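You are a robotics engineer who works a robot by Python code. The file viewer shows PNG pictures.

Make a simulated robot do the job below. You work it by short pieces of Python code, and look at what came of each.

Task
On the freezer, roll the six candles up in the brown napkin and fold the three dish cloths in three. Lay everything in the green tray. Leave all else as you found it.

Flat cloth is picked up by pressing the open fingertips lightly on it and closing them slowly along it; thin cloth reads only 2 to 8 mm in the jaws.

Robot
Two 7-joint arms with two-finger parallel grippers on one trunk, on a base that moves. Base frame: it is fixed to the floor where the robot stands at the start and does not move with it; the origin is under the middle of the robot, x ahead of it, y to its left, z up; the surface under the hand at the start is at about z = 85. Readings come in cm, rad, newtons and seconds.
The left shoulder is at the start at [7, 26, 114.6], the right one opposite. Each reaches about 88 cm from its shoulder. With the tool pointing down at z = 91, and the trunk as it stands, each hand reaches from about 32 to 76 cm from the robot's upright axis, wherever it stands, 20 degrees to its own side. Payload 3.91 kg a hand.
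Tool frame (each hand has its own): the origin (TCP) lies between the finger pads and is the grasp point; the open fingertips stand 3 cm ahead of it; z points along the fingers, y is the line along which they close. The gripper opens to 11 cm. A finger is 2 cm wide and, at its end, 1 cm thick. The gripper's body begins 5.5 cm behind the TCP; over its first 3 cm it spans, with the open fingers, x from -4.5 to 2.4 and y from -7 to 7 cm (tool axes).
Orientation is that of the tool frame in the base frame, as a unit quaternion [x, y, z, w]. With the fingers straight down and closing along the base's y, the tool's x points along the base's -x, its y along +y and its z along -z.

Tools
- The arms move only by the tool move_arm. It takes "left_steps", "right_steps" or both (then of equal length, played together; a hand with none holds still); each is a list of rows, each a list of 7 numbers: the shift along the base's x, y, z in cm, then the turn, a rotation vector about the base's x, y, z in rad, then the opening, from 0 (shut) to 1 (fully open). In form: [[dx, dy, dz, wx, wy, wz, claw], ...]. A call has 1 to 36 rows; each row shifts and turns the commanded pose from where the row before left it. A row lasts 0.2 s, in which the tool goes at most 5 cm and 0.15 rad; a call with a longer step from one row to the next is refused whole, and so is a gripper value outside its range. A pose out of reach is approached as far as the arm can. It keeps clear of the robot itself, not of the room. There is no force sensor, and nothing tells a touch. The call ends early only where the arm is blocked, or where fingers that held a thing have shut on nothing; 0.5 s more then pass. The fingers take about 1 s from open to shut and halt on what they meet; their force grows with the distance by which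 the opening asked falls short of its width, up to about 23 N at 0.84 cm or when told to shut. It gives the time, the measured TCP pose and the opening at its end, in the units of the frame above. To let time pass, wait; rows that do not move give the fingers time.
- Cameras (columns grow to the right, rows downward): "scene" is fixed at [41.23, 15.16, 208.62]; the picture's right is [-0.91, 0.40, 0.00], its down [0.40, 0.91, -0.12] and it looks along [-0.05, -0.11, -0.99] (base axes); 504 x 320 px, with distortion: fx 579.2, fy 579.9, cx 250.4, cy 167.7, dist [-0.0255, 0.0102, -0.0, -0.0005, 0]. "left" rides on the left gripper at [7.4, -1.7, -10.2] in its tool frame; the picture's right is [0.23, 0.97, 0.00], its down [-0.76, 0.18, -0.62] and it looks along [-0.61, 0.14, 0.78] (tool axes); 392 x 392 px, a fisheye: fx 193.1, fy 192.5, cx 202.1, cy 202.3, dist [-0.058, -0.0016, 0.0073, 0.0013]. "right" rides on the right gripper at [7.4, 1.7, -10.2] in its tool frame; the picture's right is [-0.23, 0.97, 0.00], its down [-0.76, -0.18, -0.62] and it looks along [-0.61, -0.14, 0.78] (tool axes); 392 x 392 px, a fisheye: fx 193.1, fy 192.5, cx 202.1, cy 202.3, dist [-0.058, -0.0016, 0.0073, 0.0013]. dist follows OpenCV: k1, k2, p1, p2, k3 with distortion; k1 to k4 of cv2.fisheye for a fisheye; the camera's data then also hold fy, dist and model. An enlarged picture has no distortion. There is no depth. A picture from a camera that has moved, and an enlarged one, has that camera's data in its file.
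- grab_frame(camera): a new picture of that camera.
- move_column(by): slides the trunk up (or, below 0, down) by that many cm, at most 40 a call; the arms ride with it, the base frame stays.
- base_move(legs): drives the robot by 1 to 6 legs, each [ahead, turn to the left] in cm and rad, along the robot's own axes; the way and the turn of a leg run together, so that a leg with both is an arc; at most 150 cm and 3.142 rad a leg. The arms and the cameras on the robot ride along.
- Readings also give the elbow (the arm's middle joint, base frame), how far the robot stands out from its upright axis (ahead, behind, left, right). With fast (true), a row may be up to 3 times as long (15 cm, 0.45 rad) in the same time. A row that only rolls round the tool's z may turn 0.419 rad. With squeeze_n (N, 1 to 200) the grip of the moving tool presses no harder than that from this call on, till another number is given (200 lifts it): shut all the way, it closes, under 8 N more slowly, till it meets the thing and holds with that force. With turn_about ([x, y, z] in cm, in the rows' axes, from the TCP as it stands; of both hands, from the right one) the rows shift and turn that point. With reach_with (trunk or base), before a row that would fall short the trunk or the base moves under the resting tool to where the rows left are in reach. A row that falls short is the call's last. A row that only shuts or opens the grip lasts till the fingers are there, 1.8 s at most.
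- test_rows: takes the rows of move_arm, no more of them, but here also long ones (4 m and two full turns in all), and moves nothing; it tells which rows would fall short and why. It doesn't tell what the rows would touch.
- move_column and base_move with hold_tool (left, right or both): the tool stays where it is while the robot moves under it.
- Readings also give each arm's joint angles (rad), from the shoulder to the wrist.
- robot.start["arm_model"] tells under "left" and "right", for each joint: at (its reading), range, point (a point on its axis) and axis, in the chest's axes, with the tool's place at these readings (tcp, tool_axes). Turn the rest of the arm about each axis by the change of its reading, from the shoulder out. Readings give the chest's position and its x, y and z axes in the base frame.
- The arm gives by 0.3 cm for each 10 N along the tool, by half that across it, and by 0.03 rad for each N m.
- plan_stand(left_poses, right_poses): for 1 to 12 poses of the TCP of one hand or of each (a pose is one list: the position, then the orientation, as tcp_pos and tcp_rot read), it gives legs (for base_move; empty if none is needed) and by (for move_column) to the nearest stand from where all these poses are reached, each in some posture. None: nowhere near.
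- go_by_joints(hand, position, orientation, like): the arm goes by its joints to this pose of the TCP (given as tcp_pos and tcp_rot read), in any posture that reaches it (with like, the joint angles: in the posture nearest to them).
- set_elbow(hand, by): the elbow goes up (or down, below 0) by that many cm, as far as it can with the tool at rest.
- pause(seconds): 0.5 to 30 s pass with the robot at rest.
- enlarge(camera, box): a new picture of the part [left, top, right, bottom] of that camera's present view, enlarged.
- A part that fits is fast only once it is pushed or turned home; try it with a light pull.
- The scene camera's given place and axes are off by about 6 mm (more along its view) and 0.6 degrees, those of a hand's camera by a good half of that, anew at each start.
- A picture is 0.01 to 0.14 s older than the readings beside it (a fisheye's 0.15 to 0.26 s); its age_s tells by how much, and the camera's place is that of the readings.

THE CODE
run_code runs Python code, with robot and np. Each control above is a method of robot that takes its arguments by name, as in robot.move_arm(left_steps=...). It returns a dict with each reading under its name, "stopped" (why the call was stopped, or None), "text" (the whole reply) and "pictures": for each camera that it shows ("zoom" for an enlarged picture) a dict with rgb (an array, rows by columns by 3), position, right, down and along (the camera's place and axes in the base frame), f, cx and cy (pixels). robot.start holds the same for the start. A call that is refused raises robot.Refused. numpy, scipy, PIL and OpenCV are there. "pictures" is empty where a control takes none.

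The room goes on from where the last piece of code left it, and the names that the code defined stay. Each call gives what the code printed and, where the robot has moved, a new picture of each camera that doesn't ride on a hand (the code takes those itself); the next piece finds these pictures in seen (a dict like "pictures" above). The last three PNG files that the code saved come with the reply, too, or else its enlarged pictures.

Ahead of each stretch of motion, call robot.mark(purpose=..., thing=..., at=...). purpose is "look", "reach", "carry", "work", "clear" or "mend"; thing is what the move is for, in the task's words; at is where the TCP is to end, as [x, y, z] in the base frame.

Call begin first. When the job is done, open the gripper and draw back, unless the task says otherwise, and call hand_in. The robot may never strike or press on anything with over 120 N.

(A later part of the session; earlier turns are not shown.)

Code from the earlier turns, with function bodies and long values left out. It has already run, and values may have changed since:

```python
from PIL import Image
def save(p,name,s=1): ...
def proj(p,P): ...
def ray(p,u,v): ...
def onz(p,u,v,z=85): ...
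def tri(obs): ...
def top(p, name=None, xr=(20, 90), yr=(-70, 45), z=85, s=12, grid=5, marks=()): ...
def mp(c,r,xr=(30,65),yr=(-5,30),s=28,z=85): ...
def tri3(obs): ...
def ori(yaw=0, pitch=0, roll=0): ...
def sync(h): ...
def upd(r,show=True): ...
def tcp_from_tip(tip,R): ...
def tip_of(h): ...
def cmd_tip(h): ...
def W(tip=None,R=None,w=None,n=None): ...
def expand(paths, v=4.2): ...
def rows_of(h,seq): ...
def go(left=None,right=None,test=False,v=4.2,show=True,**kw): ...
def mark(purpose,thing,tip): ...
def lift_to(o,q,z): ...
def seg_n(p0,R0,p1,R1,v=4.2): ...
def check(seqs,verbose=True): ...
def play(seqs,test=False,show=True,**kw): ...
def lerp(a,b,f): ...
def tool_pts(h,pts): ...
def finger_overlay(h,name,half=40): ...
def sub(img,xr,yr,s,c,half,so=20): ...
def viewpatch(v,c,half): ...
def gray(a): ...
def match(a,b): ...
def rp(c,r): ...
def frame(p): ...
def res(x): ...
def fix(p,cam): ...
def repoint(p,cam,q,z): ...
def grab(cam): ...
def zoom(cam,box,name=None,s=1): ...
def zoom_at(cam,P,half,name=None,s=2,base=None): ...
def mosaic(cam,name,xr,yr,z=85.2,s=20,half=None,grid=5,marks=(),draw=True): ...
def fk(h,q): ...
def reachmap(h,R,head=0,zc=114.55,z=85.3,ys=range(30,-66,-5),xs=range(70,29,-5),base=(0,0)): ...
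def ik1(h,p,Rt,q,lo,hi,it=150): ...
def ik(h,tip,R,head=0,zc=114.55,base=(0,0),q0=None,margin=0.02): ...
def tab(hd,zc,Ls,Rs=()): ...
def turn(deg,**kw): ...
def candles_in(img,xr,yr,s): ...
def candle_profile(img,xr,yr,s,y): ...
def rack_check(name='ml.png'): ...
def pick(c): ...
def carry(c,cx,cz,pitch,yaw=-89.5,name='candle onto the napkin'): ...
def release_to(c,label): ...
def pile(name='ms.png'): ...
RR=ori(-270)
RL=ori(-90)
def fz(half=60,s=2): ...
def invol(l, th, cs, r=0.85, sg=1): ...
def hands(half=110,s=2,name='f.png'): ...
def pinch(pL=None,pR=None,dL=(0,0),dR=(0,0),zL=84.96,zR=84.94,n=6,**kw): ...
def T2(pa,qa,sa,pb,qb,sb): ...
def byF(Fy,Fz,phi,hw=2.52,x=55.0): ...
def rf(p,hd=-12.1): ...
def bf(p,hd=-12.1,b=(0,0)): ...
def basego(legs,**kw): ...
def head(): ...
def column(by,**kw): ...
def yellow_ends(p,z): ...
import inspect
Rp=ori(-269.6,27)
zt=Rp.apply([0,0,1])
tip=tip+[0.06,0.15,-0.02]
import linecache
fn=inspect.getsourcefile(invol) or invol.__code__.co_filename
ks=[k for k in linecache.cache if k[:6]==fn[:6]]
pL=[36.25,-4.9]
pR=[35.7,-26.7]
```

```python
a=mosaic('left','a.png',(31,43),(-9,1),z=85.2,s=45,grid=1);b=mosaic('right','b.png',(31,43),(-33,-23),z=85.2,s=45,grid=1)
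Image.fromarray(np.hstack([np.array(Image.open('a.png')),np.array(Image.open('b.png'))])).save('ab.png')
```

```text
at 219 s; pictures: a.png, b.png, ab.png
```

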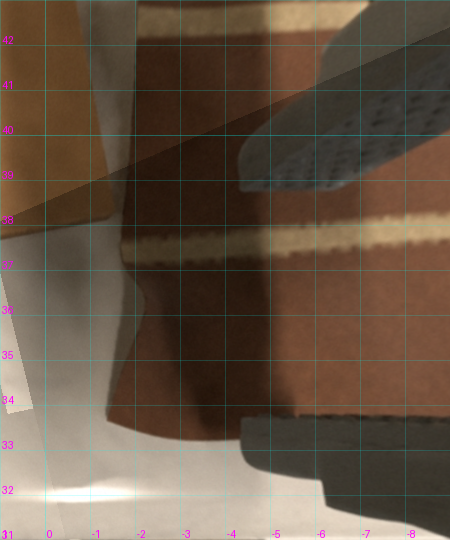

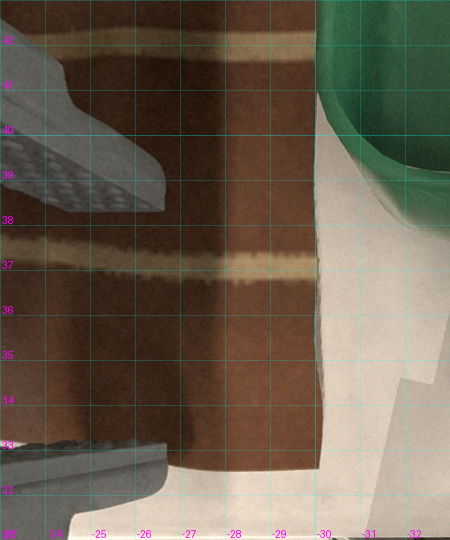

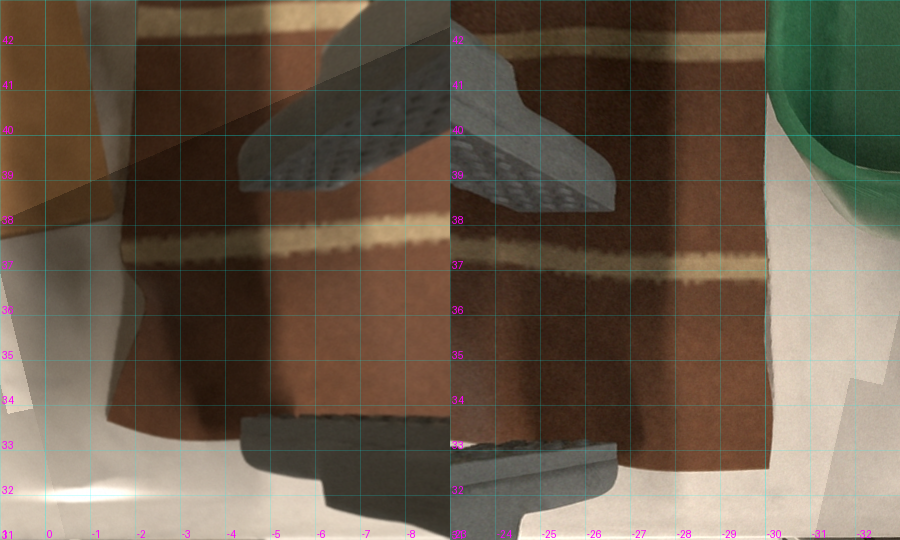

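```python
pL=[36.2,-4.9];pR=[35.62,-26.7]
mark('reach','near edge of the brown napkin',[pL[0]+1,pL[1],85])
pinch(pL,pR,(1.0,0),(1.0,0),zL=85.0,zR=84.98,n=8)
fz(75);print(tip_of('left'),tip_of('right'));mosaic('scene','m.png',(30,54),(-33,1),z=85.6,s=28,grid=1,half=55);
```

```text
t 221.1 stop: None
  left [37.04, -4.99, 88.16] cmd [37.2 -4.9 88. ] dang 0.003 w 0.22 elb [47.7, 13.4, 125.1] q [ 1.88  0.01 -1.94  2.13 -1.1   0.08  2.3 ]
  right [36.44, -26.63, 88.13] cmd [ 36.62 -26.7   87.98] dang 0.000 w 0.22 elb [32.0, -47.0, 125.7] q [ 1.93  0.42 -2.1   2.25 -1.08  0.04  1.53]
[37.03575073 -4.99423727 85.160006  ] [ 36.44 -26.63  85.13]
at 221 s; pictures: scene, f.png, m.png
```

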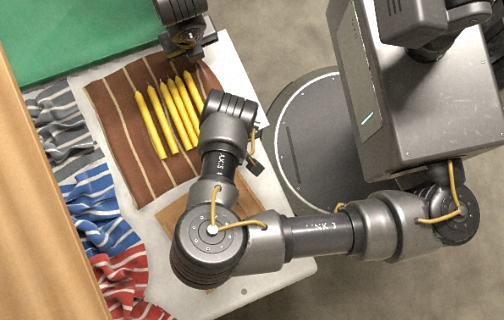

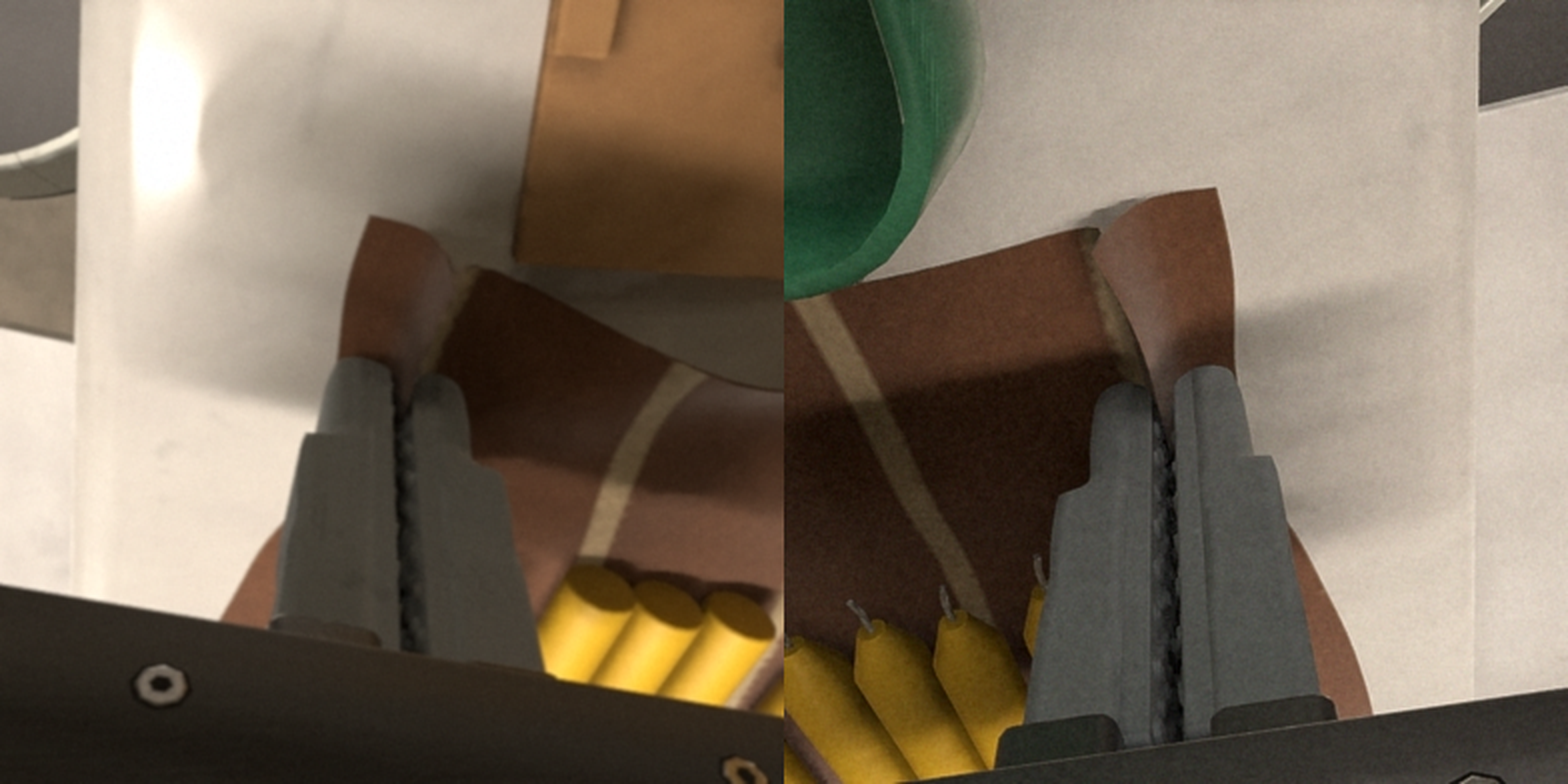

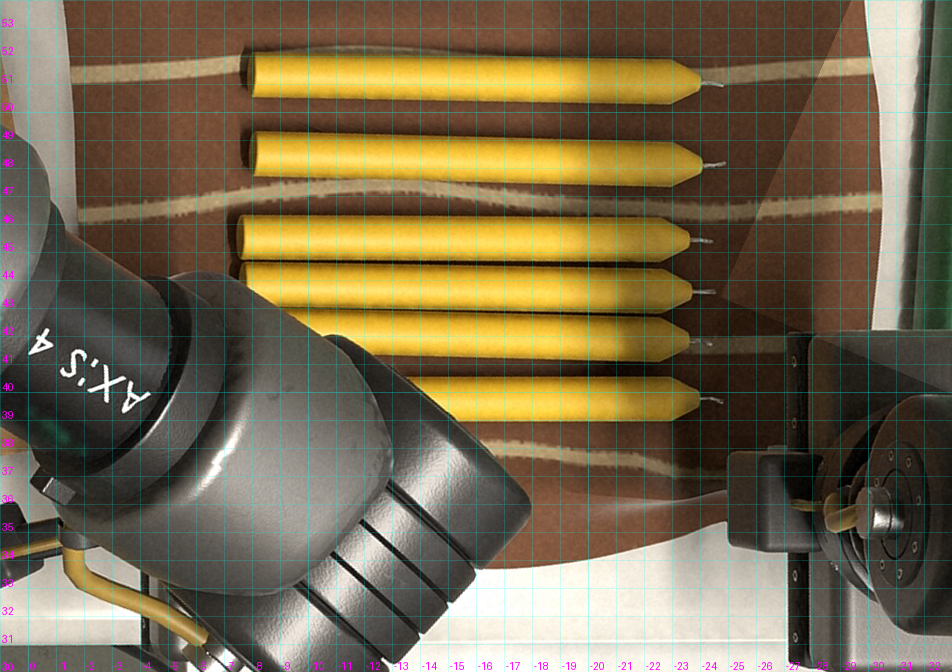

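```python
sL,sR=37.15,36.6
def sling(xc,th,s0): return invol(xc-s0,th,[(xc,86.0,999)])
wl=[];wr=[]
for xc,th in [(39.75,15),(39.8,35),(40.3,55),(41.0,68),(41.7,75),(42.4,80),(43.0,83),(43.6,85),(44.2,86)]:
    a=sling(xc,th,sL);b=sling(xc,th,sR);print(a.round(1),b.round(1))
    wl.append(W([a[0],-4.9,a[1]],RL,0,1));wr.append(W([b[0],-26.7,b[1]],RR,0,1))
mark('work','roll the napkin over the candles',wl[-1]['tip'])
go(wl,wr)
hands(120);mosaic('scene','m.png',(32,64),(-33,1),z=85.8,s=28,grid=1,half=55);
```

```text
[37.2 85.8] [36.7 85.9]
[37.6 86.5] [37.1 86.8]
[38.3 87.4] [37.9 87.9]
[39.1 88.3] [38.9 88.8]
[40.  89.1] [39.8 89.6]
[40.9 89.9] [40.8 90.4]
[41.6 90.5] [41.5 91. ]
[42.3 91.1] [42.3 91.6]
[42.9 91.7] [42.9 92.2]
t 224.1 stop: None
  left [42.83, -4.85, 94.72] cmd [42.95 -4.9  94.7 ] dang 0.003 w 0.22 elb [46.8, 17.2, 129.9] q [ 2.01  0.1  -1.9   2.   -1.13  0.28  2.11]
  right [42.79, -26.63, 95.35] cmd [ 42.91 -26.7   95.25] dang 0.000 w 0.22 elb [30.8, -45.7, 130.1] q [ 2.05  0.4  -2.03  2.02 -1.14  0.29  1.37]
at 224 s; pictures: scene, f.png, m.png
```

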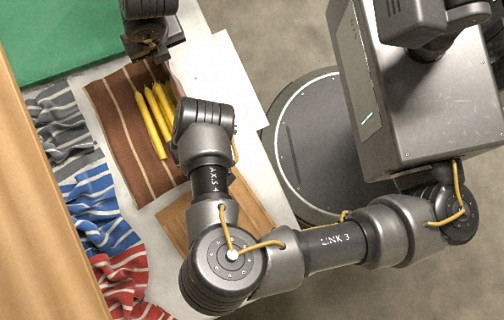

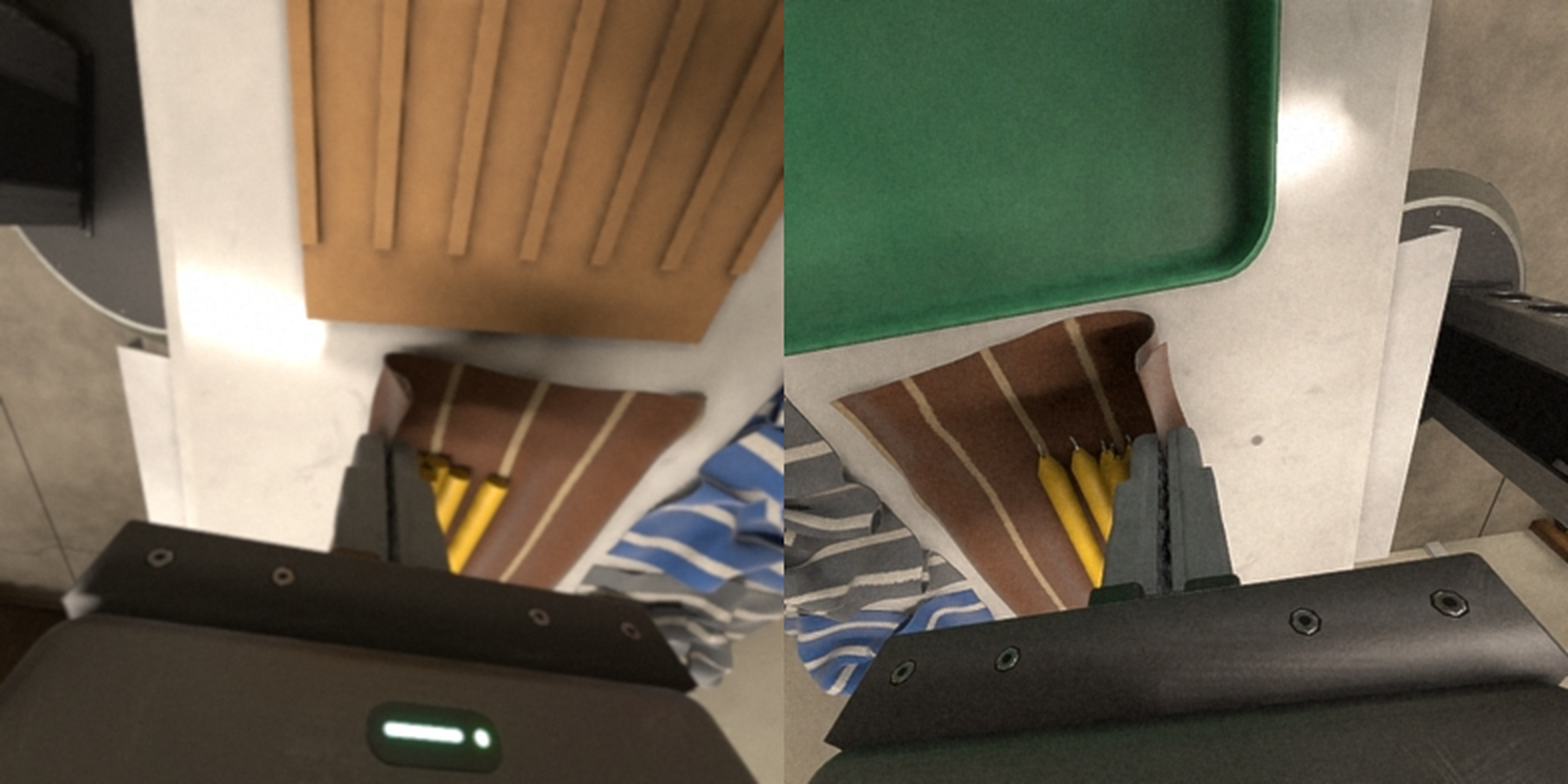

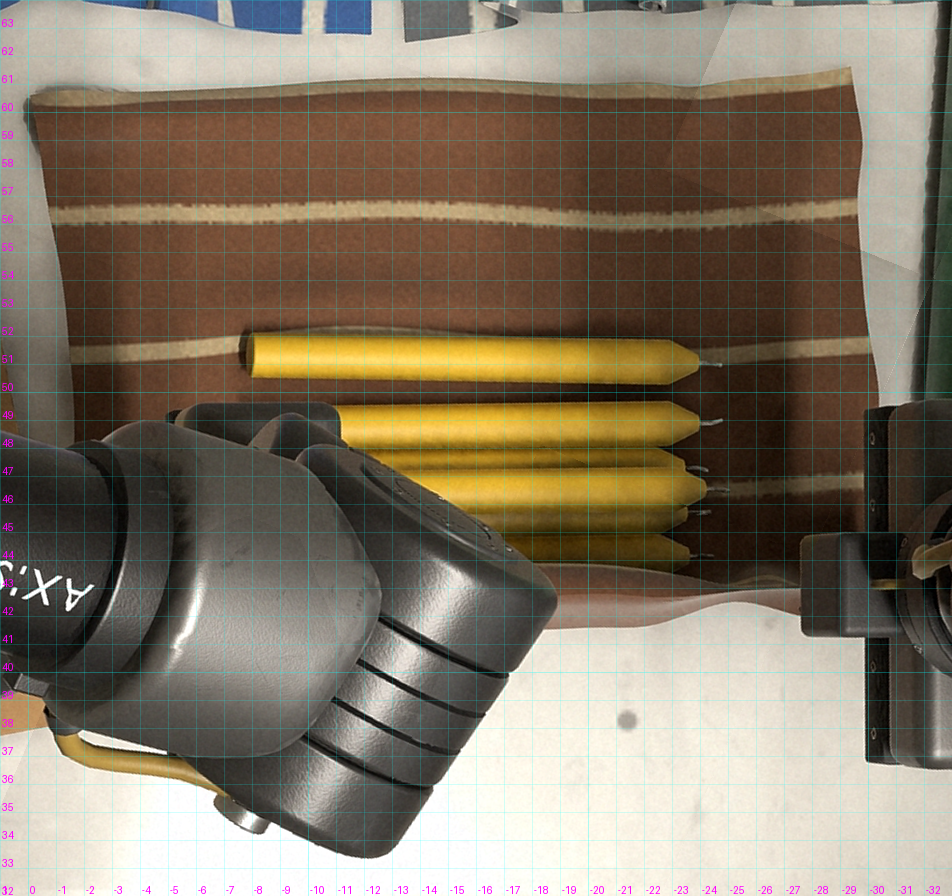

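```python
wl=[];wr=[]
for xc,th in [(44.6,87),(45.0,88),(45.4,89),(45.8,90)]:
    a=sling(xc,th,sL);b=sling(xc,th,sR);print(a.round(1),b.round(1))
    wl.append(W([a[0],-4.9,a[1]],RL,0,1));wr.append(W([b[0],-26.7,b[1]],RR,0,1))
mark('work','roll the napkin over the candles',wl[-1]['tip'])
go(wl,wr)
a=zoom_at('left',[48,-7.5,86.5],35);b=zoom_at('right',[48,-24,86.5],35);save(np.hstack([a['rgb'],b['rgb']]),'f.png',2)
mosaic('scene','m.png',(40,64),(-33,1),z=85.8,s=28,grid=1,half=55);
```

```text
[43.4 92.1] [43.4 92.7]
[43.9 92.5] [43.9 93.1]
[44.4 92.9] [44.4 93.5]
[44.9 93.3] [44.9 93.9]
t 225.4 stop: None
  left [44.9, -4.85, 96.26] cmd [44.95 -4.9  96.31] dang 0.003 w 0.22 elb [46.49, 18.0, 130.6] q [ 2.04  0.12 -1.91  1.94 -1.14  0.34  2.03]
  right [44.8, -26.69, 96.93] cmd [ 44.95 -26.7   96.86] dang 0.000 w 0.22 elb [30.7, -44.8, 131.2] q [ 2.09  0.37 -2.05  1.93 -1.14  0.35  1.31]
at 225 s; pictures: scene, f.png, m.png
```

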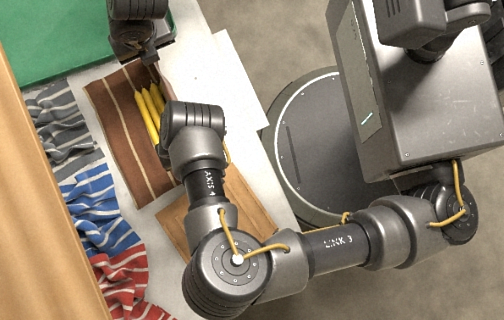

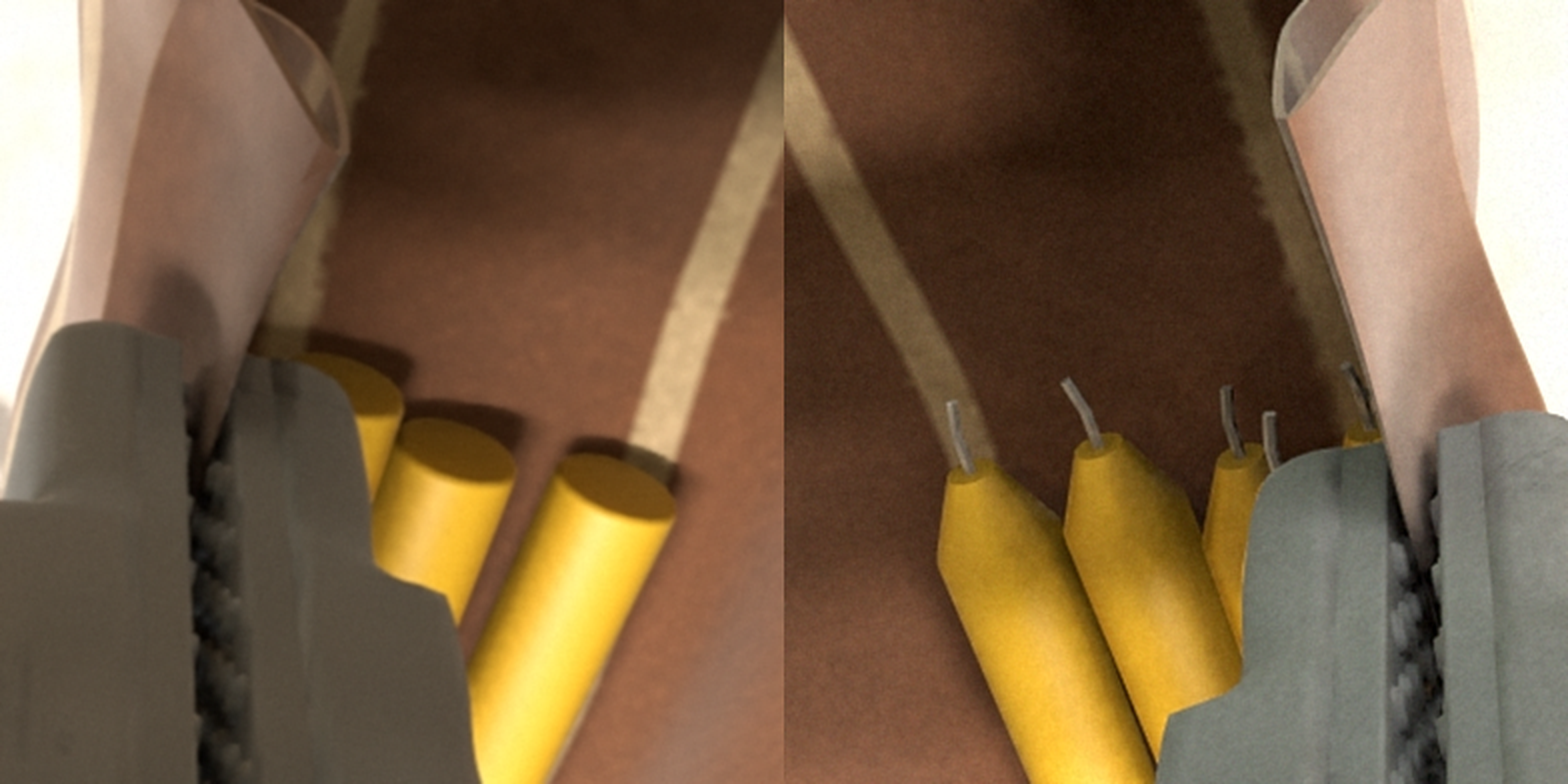

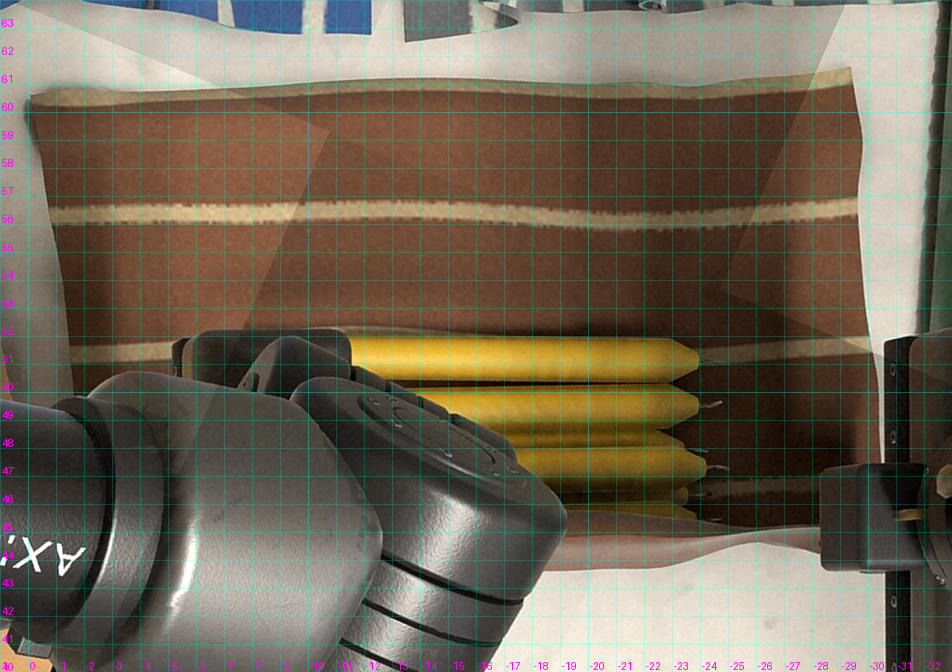

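```python
def shape(f):  # f=0 present shape, 1 final 4+2
    return [(46.3,86.0,50+70*f),(45.3+1.8*f,87.2+0.2*f,175),(47.1+1.6*f,87.4,215)]
wl=[];wr=[]
for th,f,pt in [(100,.05,2),(112,.12,6),(124,.2,10),(136,.3,15),(148,.4,20),(160,.5,24),(172,.62,27),(184,.74,29),(196,.86,29),(208,.95,29)]:
    a=invol(46.3-sL,th,shape(f));b=invol(46.3-sR,th,shape(f));print(a.round(1),b.round(1))
    wl.append(W([a[0],-4.9,a[1]],ori(-90,pt),0,1));wr.append(W([b[0],-26.7,b[1]],ori(-270,pt),0,1))
mark('work','roll the napkin over the candles',wl[-1]['tip'])
go(wl,wr)
hands(110);mosaic('scene','m.png',(40,64),(-33,1),z=86.5,s=28,grid=1,half=55);
```

```text
[45.6 93.4] [45.7 94. ]
[47.  93.1] [47.2 93.6]
[48.3 92.6] [48.6 93.1]
[49.4 91.9] [49.8 92.3]
[50.4 91. ] [50.8 91.3]
[51.1 90. ] [51.6 90.2]
[51.5 88.9] [52.1 89. ]
[51.7 88. ] [52.3 88. ]
[51.7 87.4] [52.3 87.2]
[51.6 86.8] [52.1 86.5]
10 rows: right hand would fall short: row 7, 8 (row 7: joint 3, 5 at its end (1 is at the shoulder); short by 0.6 cm and 0.017 rad; the last pose is in reach with the trunk moved by 15.0 cm; with reach_with the robot looks for a place from which the rows are in reach)
Traceback (most recent call last):
  File "code101", line 8, in <module>
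    go(wl,wr)
    ~~^^^^^^^
  File "code9", line 50, in go
    return play(expand(paths,v),test,show,**kw)
  File "code10", line 18, in play
    if not check(seqs,False): raise RuntimeError('out of reach, not run')
                              ^^^^^^^^^^^^^^^^^^^^^^^^^^^^^^^^^^^^^^^^^^^
RuntimeError: out of reach, not run
at 225 s; pictures: scene
```

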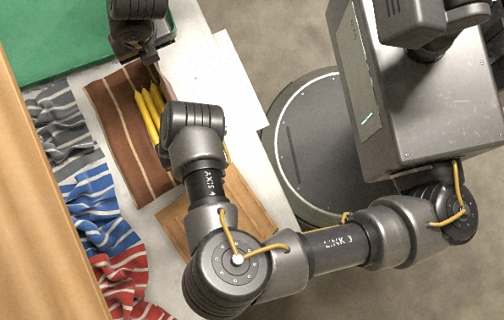

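```python
wl=[];wr=[]
for th,f,pt in [(100,.05,2),(112,.12,5),(124,.2,9),(136,.3,13),(148,.4,16),(160,.5,19),(172,.62,21),(184,.74,22),(196,.86,22),(208,.95,22)]:
    a=invol(46.3-sL,th,shape(f));b=invol(46.3-sR,th,shape(f))
    wl.append(W([a[0],-4.9,a[1]],ori(-90,pt),0,1));wr.append(W([b[0],-26.7,b[1]],ori(-270,pt),0,1))
go(wl,wr)
hands(110);mosaic('scene','m.png',(40,64),(-33,1),z=86.5,s=28,grid=1,half=55);
```

```text
t 228.0 stop: None
  left [52.53, -4.9, 89.54] cmd [52.7  -4.9  89.57] dang 0.003 w 0.22 elb [48.6, 14.9, 123.2] q [ 1.84  0.04 -2.14  1.33 -1.11  0.77  1.51]
  right [53.07, -26.69, 89.36] cmd [ 53.18 -26.7   89.32] dang 0.006 w 0.22 elb [38.5, -30.9, 122.4] q [ 1.84 -0.05 -2.42  1.03 -1.26  0.93  0.73]
at 228 s; pictures: scene, f.png, m.png
```

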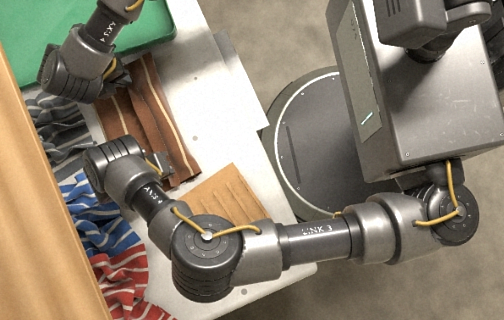

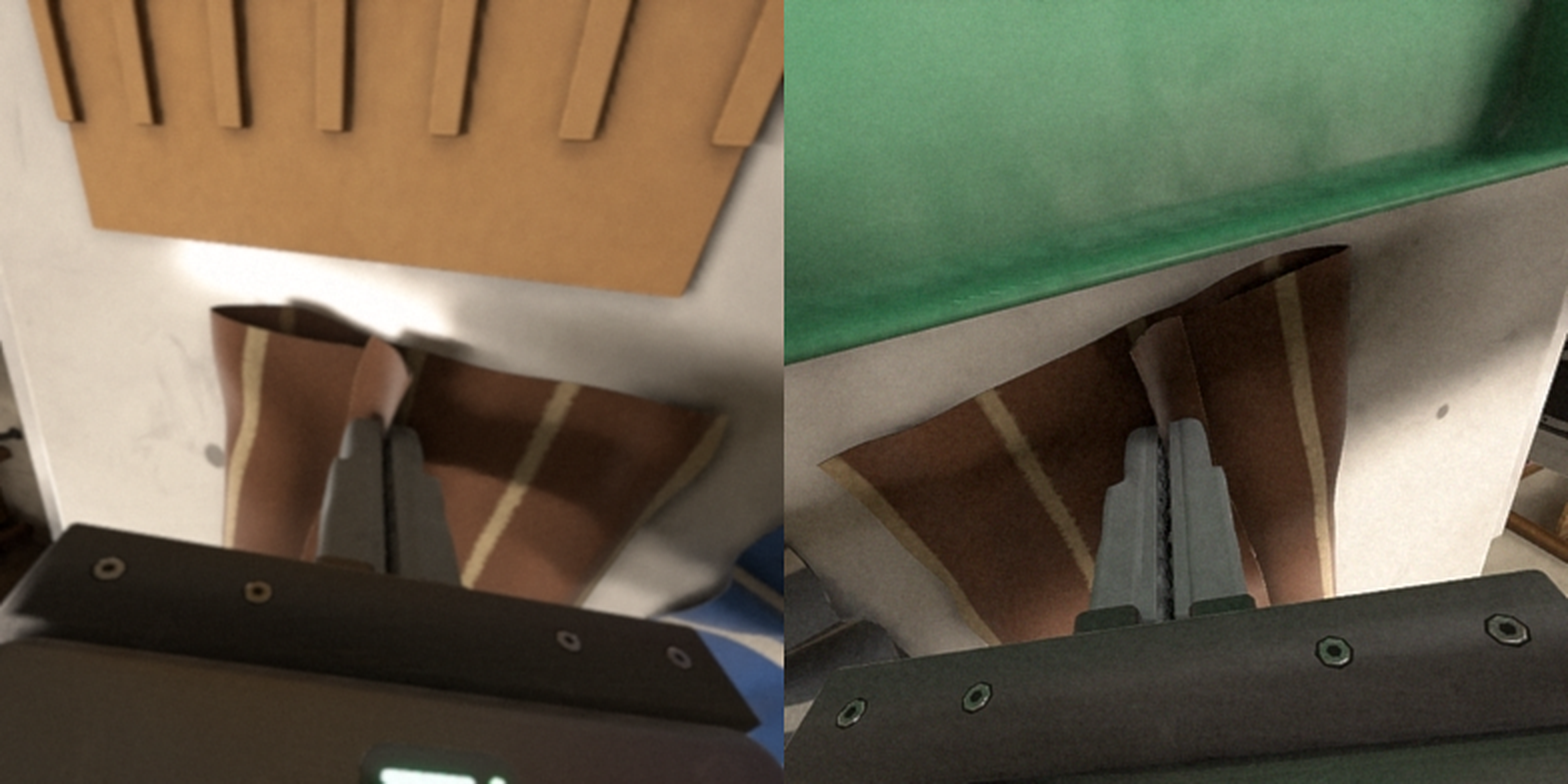

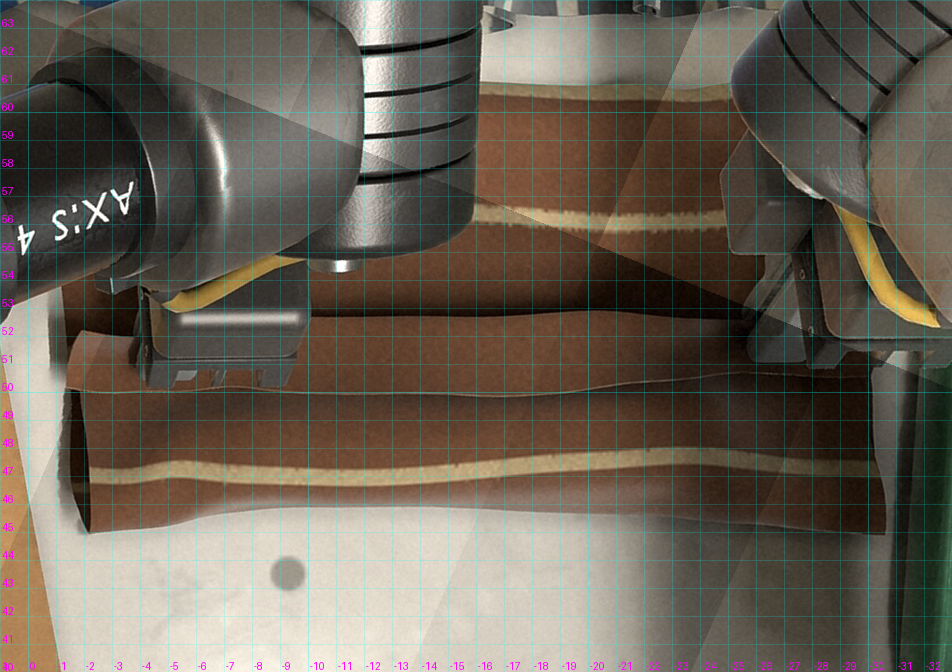

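```python
tl=cmd_tip('left');tr=cmd_tip('right');Rl=ori(-90,22);Rr=ori(-270,22);up=-Rl.apply([0,0,1]);fw=np.array([np.cos(np.radians(22)),0,-np.sin(np.radians(22))])
mark('clear','brown napkin',tl+4*up)
go([W(tl+0.5*fw,None,2.2,2),W(tl+0.7*fw+3.2*up,ori(-90,18),2.8,2)],[W(tr+0.5*fw,None,2.2,2),W(tr+0.7*fw+3.2*up,ori(-270,18),2.8,2)],show=False)
pL=[58.0,-4.9];pR=[58.4,-26.5]
mark('reach','far edge of the brown napkin',[pL[0],pL[1],85])
go([W([57,-4.9,88.8],ori(-90,6),4.5,2),W([pL[0],pL[1],86.5],RL,4.5,2)],[W([57.4,-26.5,88.8],ori(-270,6),4.5,2),W([pR[0],pR[1],86.5],RR,4.5,2)])
hands(110)
mosaic('left','a.png',(50,64),(-9,1),z=85.2,s=45,grid=1);mosaic('right','b.png',(50,64),(-33,-23),z=85.2,s=45,grid=1)
Image.fromarray(np.hstack([np.array(Image.open('a.png')),np.array(Image.open('b.png'))])).save('ab.png');hands(110);mosaic('scene','m.png',(40,64),(-33,1),z=86.5,s=28,grid=1,half=55);
```

```text
t 230.6 stop: None
  left [57.88, -4.81, 89.43] cmd [58.  -4.9 89.5] dang 0.005 w 4.5 elb [48.4, 15.8, 124.8] q [ 1.89  0.06 -2.14  1.43 -1.07  0.39  1.59]
  right [58.26, -26.39, 89.58] cmd [ 58.4 -26.5  89.5] dang 0.004 w 4.46 elb [37.2, -36.5, 123.7] q [ 1.86  0.11 -2.19  1.24 -1.1   0.46  0.94]
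at 231 s; pictures: scene, ab.png, f.png, m.png
```

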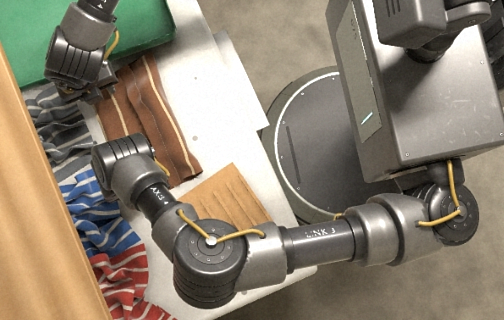

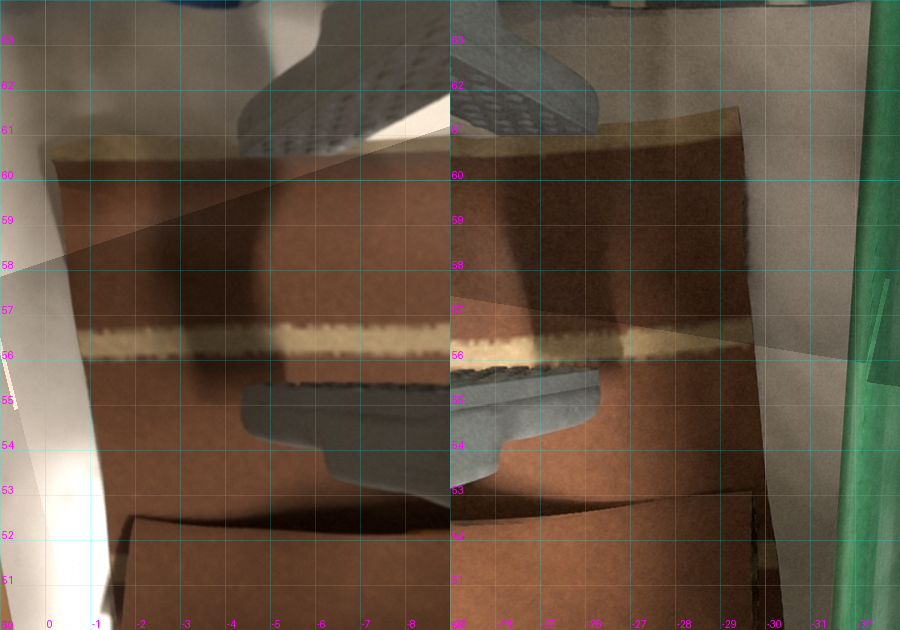

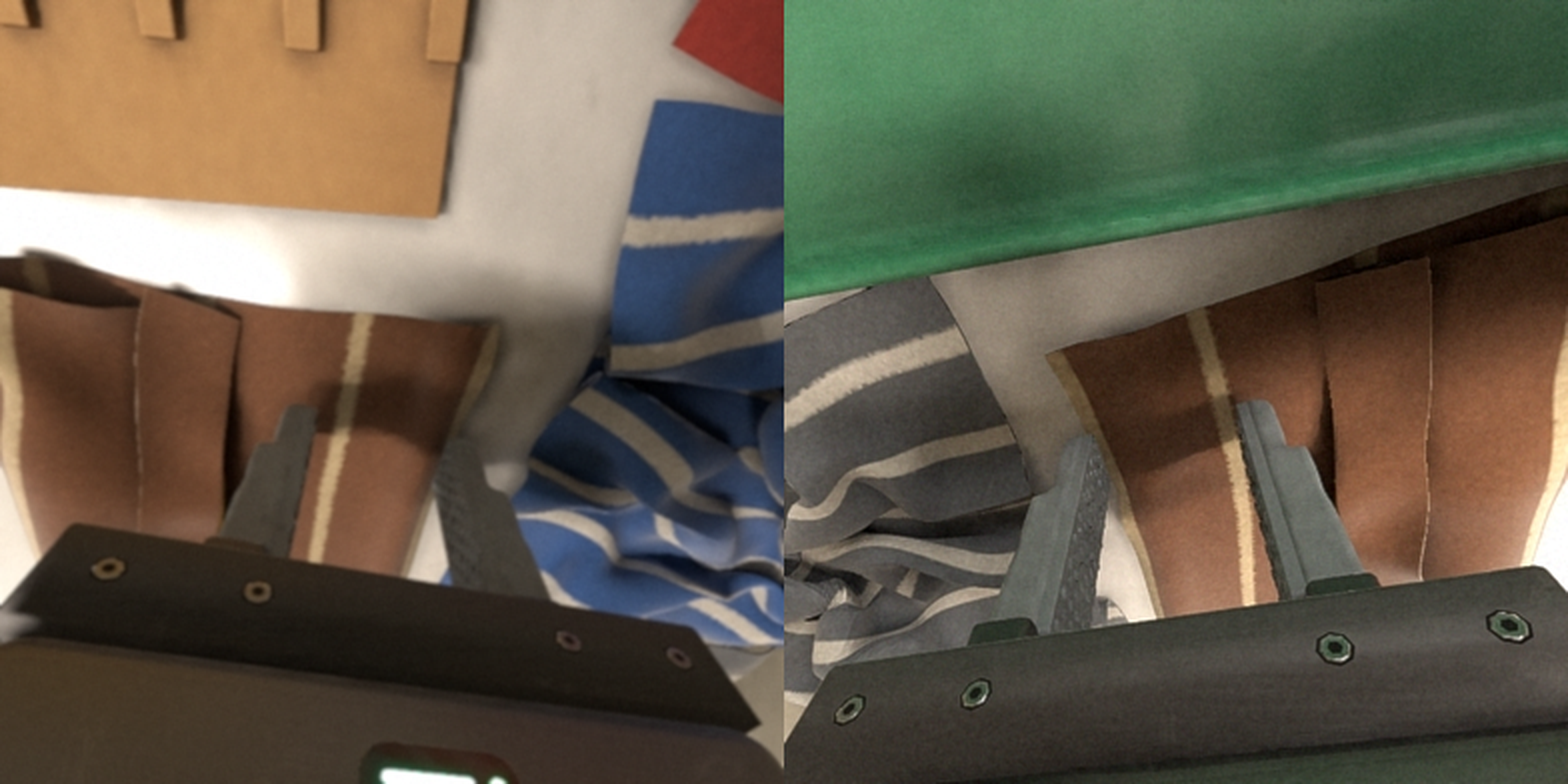

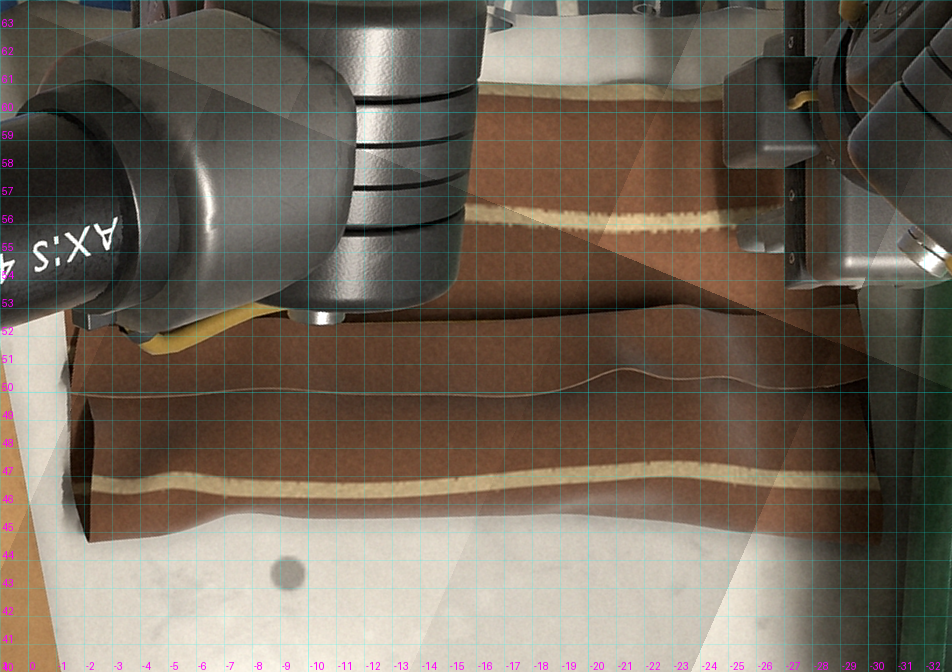

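```python
pL=[58.2,-4.9];pR=[58.5,-26.5]
mark('reach','far edge of the brown napkin',[pL[0]-1.3,pL[1],85])
pinch(pL,pR,(-1.3,0),(-1.3,0),zL=85.03,zR=84.98,n=8)
hands(90);print(tip_of('left'),tip_of('right'));mosaic('scene','m.png',(40,64),(-33,1),z=86.5,s=28,grid=1,half=55);
```

```text
t 233.3 stop: None
  left [56.83, -4.92, 88.18] cmd [56.9  -4.9  88.03] dang 0.007 w 0.18 elb [48.4, 15.7, 124.4] q [ 1.88  0.06 -2.15  1.48 -1.03  0.35  1.64]
  right [57.09, -26.4, 88.13] cmd [ 57.2  -26.5   87.98] dang 0.009 w 0.22 elb [37.0, -37.51, 123.39] q [ 1.86  0.14 -2.2   1.32 -1.05  0.41  0.99]
[56.84698493 -4.92846245 85.18006002] [ 57.11545918 -26.39151361  85.13012003]
at 233 s; pictures: scene, f.png, m.png
```

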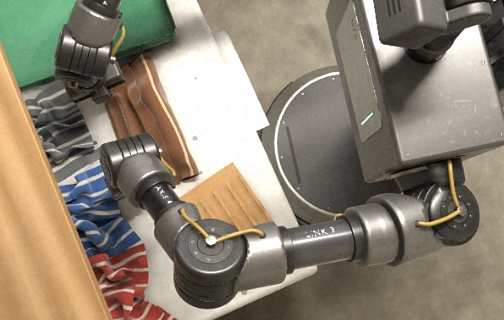

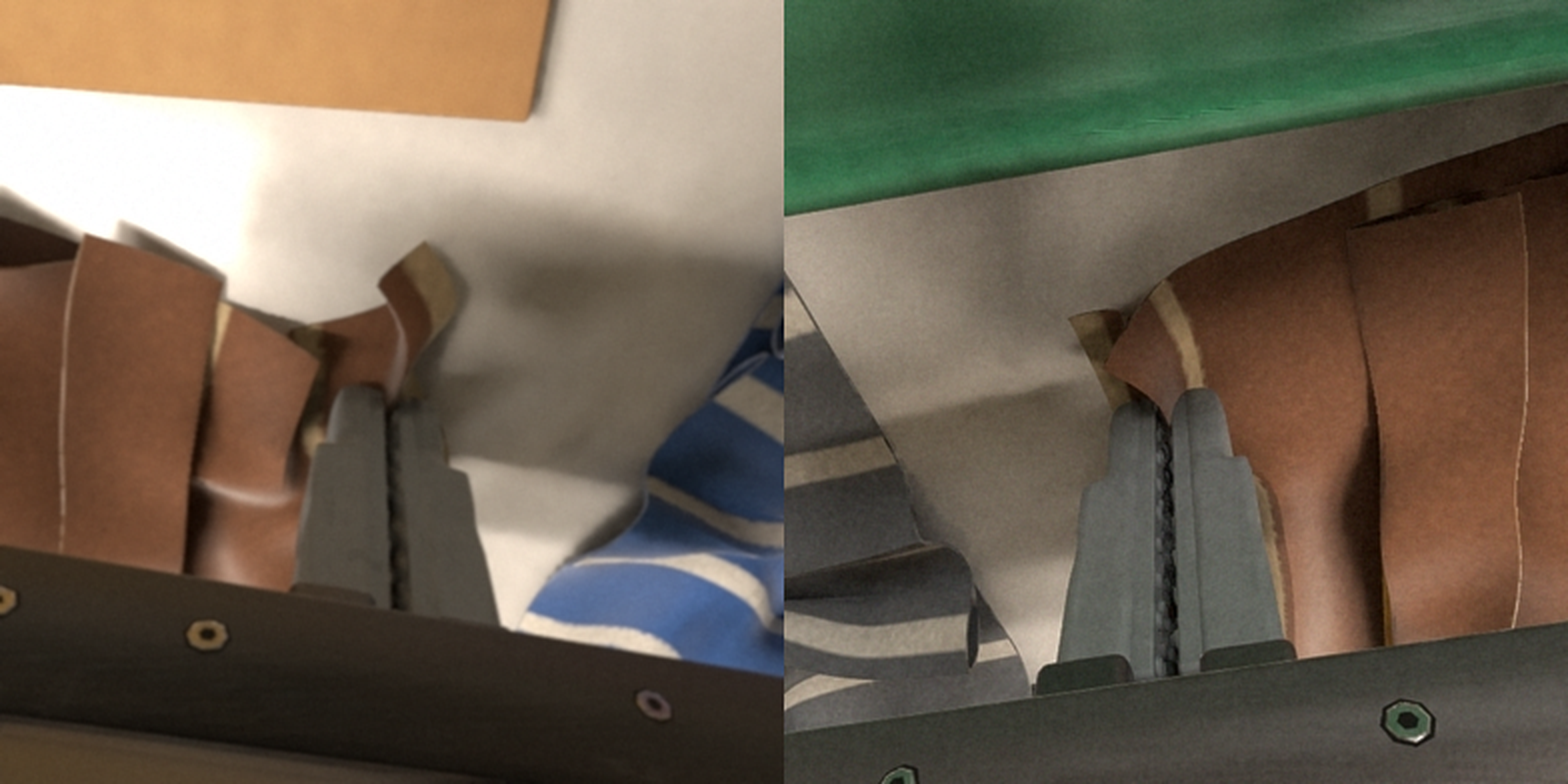

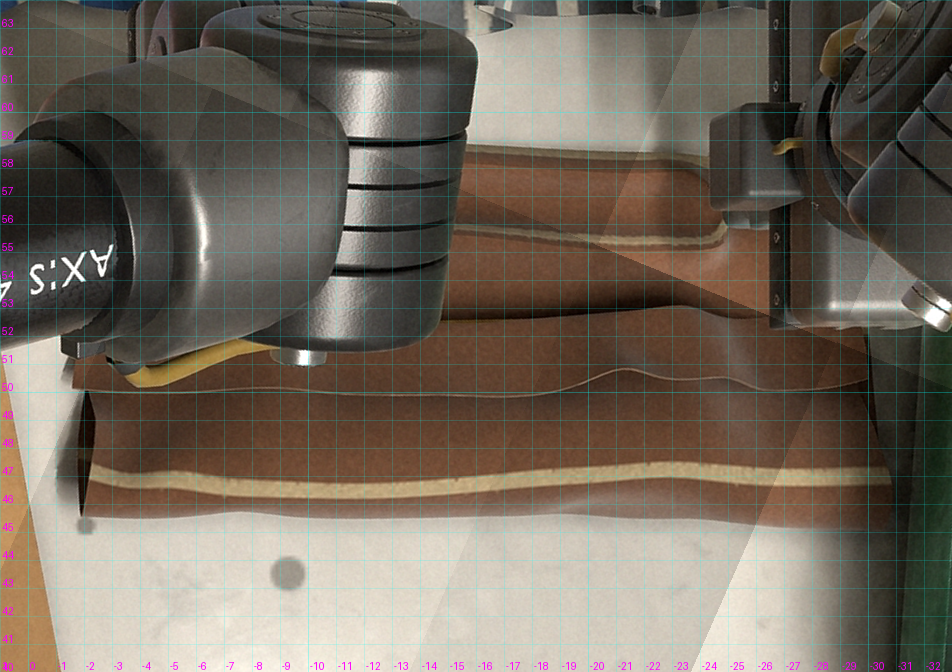

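```python
def shape2(f):  # f=0: 4+2 as it lies, f=1: last candle lifted (3+3)
    a=np.radians(60*f)
    return [(49.5,86.0,60*f),(49.5+1.6*np.cos(a),86.0+1.6*np.sin(a),150+30*f),(48.7,87.4,180),(47.1,87.4,240),(46.3,86,999)]
lL,lR=6.8+1.6,5.9+1.6
wl=[];wr=[]
for th,f,pt in [(12,0,0),(28,0,0),(46,0,0),(64,0.05,-2),(82,.15,-6),(100,.3,-10),(118,.45,-14),(136,.6,-18),(154,.75,-21),(170,.9,-22),(180,1,-22)]:
    a=invol(lL,th,shape2(f),r=1.0,sg=-1);b=invol(lR,th,shape2(f),r=1.0,sg=-1);a[1]=max(a[1],85.8);b[1]=max(b[1],85.8)
    if th<30: a[0]=min(a[0],56.8)
    print(a.round(1),b.round(1))
    wl.append(W([a[0],-4.9,a[1]],ori(-90,pt),0,1));wr.append(W([b[0],-26.5,b[1]],ori(-270,pt),0,1))
mark('work','roll the napkin round the candles',wl[-1]['tip'])
go(wl,wr)
hands(100);mosaic('scene','m.png',(36,60),(-33,1),z=87,s=28,grid=1,half=55);
```

```text
[56.8 86.4] [56.9 86.2]
[56.8 88.1] [56.3 87.7]
[56.  89.6] [55.4 89. ]
[54.5 90.8] [54.1 89.9]
[52.8 91.4] [52.7 90.5]
[51.1 91.6] [51.3 90.8]
[49.6 91.4] [50.  90.6]
[48.3 90.7] [49.  90.1]
[47.4 89.8] [48.2 89.4]
[46.8 88.9] [47.7 88.8]
[46.6 88.4] [47.5 88.4]
t 235.9 stop: None
  left [45.43, -4.92, 91.17] cmd [45.52 -4.9  91.17] dang 0.004 w 0.18 elb [45.2, 11.3, 129.6] q [ 2.02 -0.07 -2.04  2.12 -1.19 -0.13  2.34]
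  right [46.26, -26.42, 91.17] cmd [ 46.42 -26.5   91.17] dang 0.000 w 0.22 elb [31.7, -46.5, 127.1] q [ 1.98  0.41 -2.1   2.16 -1.03 -0.26  1.46]
at 236 s; pictures: scene, f.png, m.png
```

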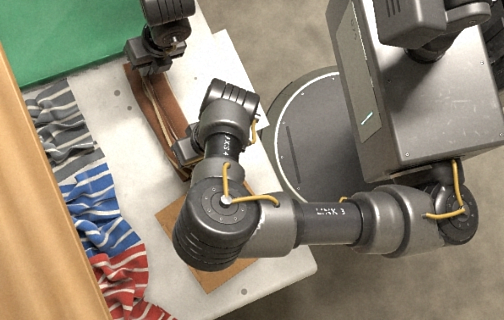

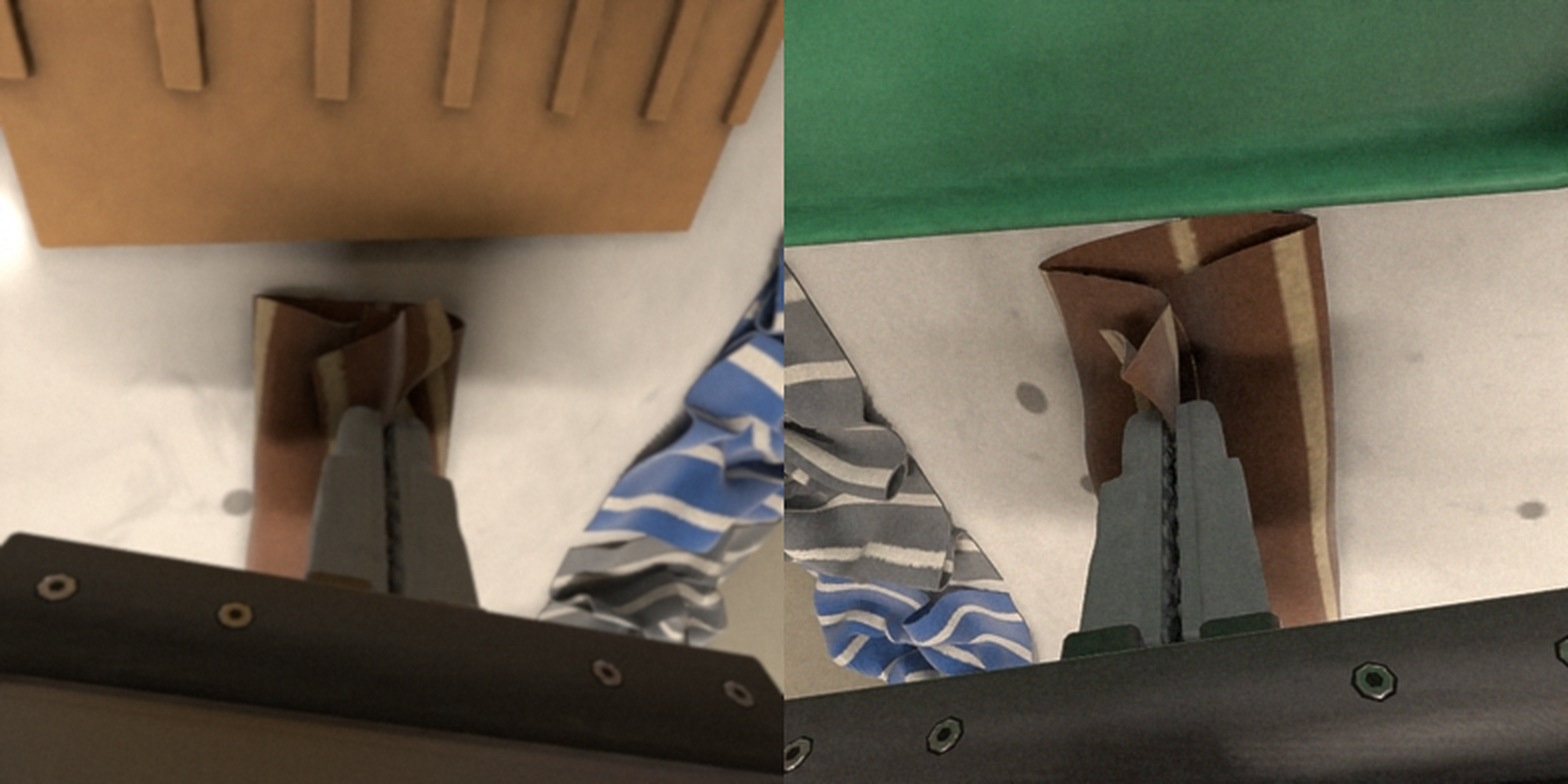

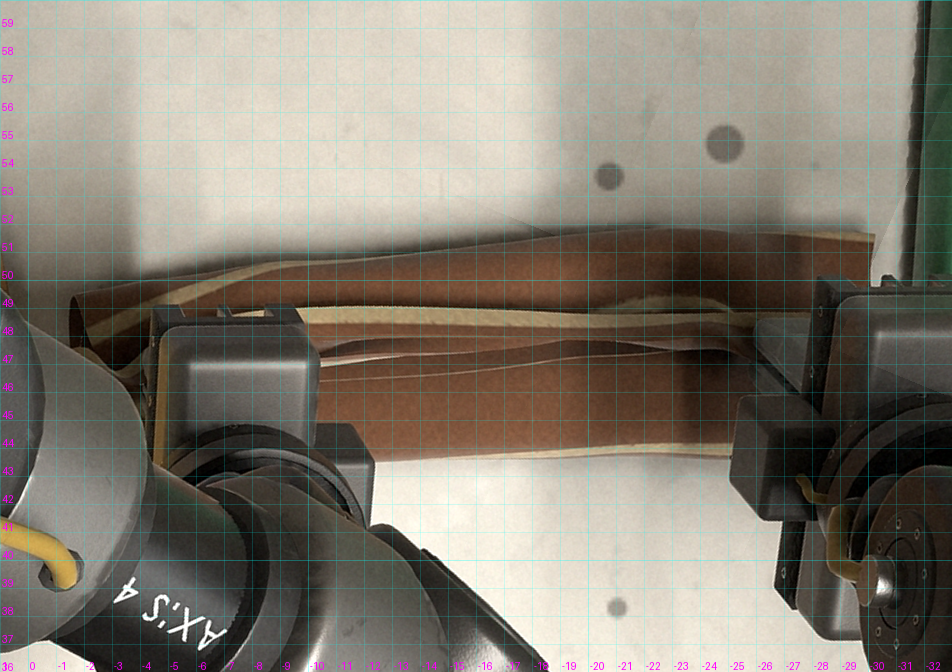

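```python
wl=[];wr=[]
for th,pt in [(150,-18),(122,-13),(95,-8),(68,-4),(42,0),(18,0)]:
    a=invol(7.3,th,[(50.3,86.0,999)],r=0.95,sg=-1);b=invol(6.0,th,[(50.9,86.0,999)],r=0.95,sg=-1)
    print(a.round(1),b.round(1))
    wl.append(W([a[0],-4.9,a[1]],ori(-90,pt),0,1));wr.append(W([b[0],-26.5,b[1]],ori(-270,pt),0,1))
mark('mend','brown napkin',wl[-1]['tip'])
go(wl,wr)
hands(100);mosaic('scene','m.png',(38,62),(-33,1),z=86.6,s=28,grid=1,half=55);
```

```text
[46.6 89.2] [48.3 88.6]
[48.3 91. ] [49.6 89.9]
[50.7 91.8] [51.5 90.5]
[53.5 91.4] [53.6 90.2]
[55.8 89.7] [55.5 88.8]
[57.3 87.3] [56.6 86.9]
t 237.8 stop: None
  left [57.2, -4.85, 90.19] cmd [57.25 -4.9  90.26] dang 0.005 w 0.18 elb [48.2, 16.1, 125.5] q [ 1.91  0.07 -2.13  1.47 -1.07  0.38  1.62]
  right [56.49, -26.49, 89.91] cmd [ 56.62 -26.5   89.86] dang 0.006 w 0.22 elb [36.5, -38.1, 124.8] q [ 1.89  0.16 -2.18  1.36 -1.08  0.41  1.  ]
at 238 s; pictures: scene, f.png, m.png
```

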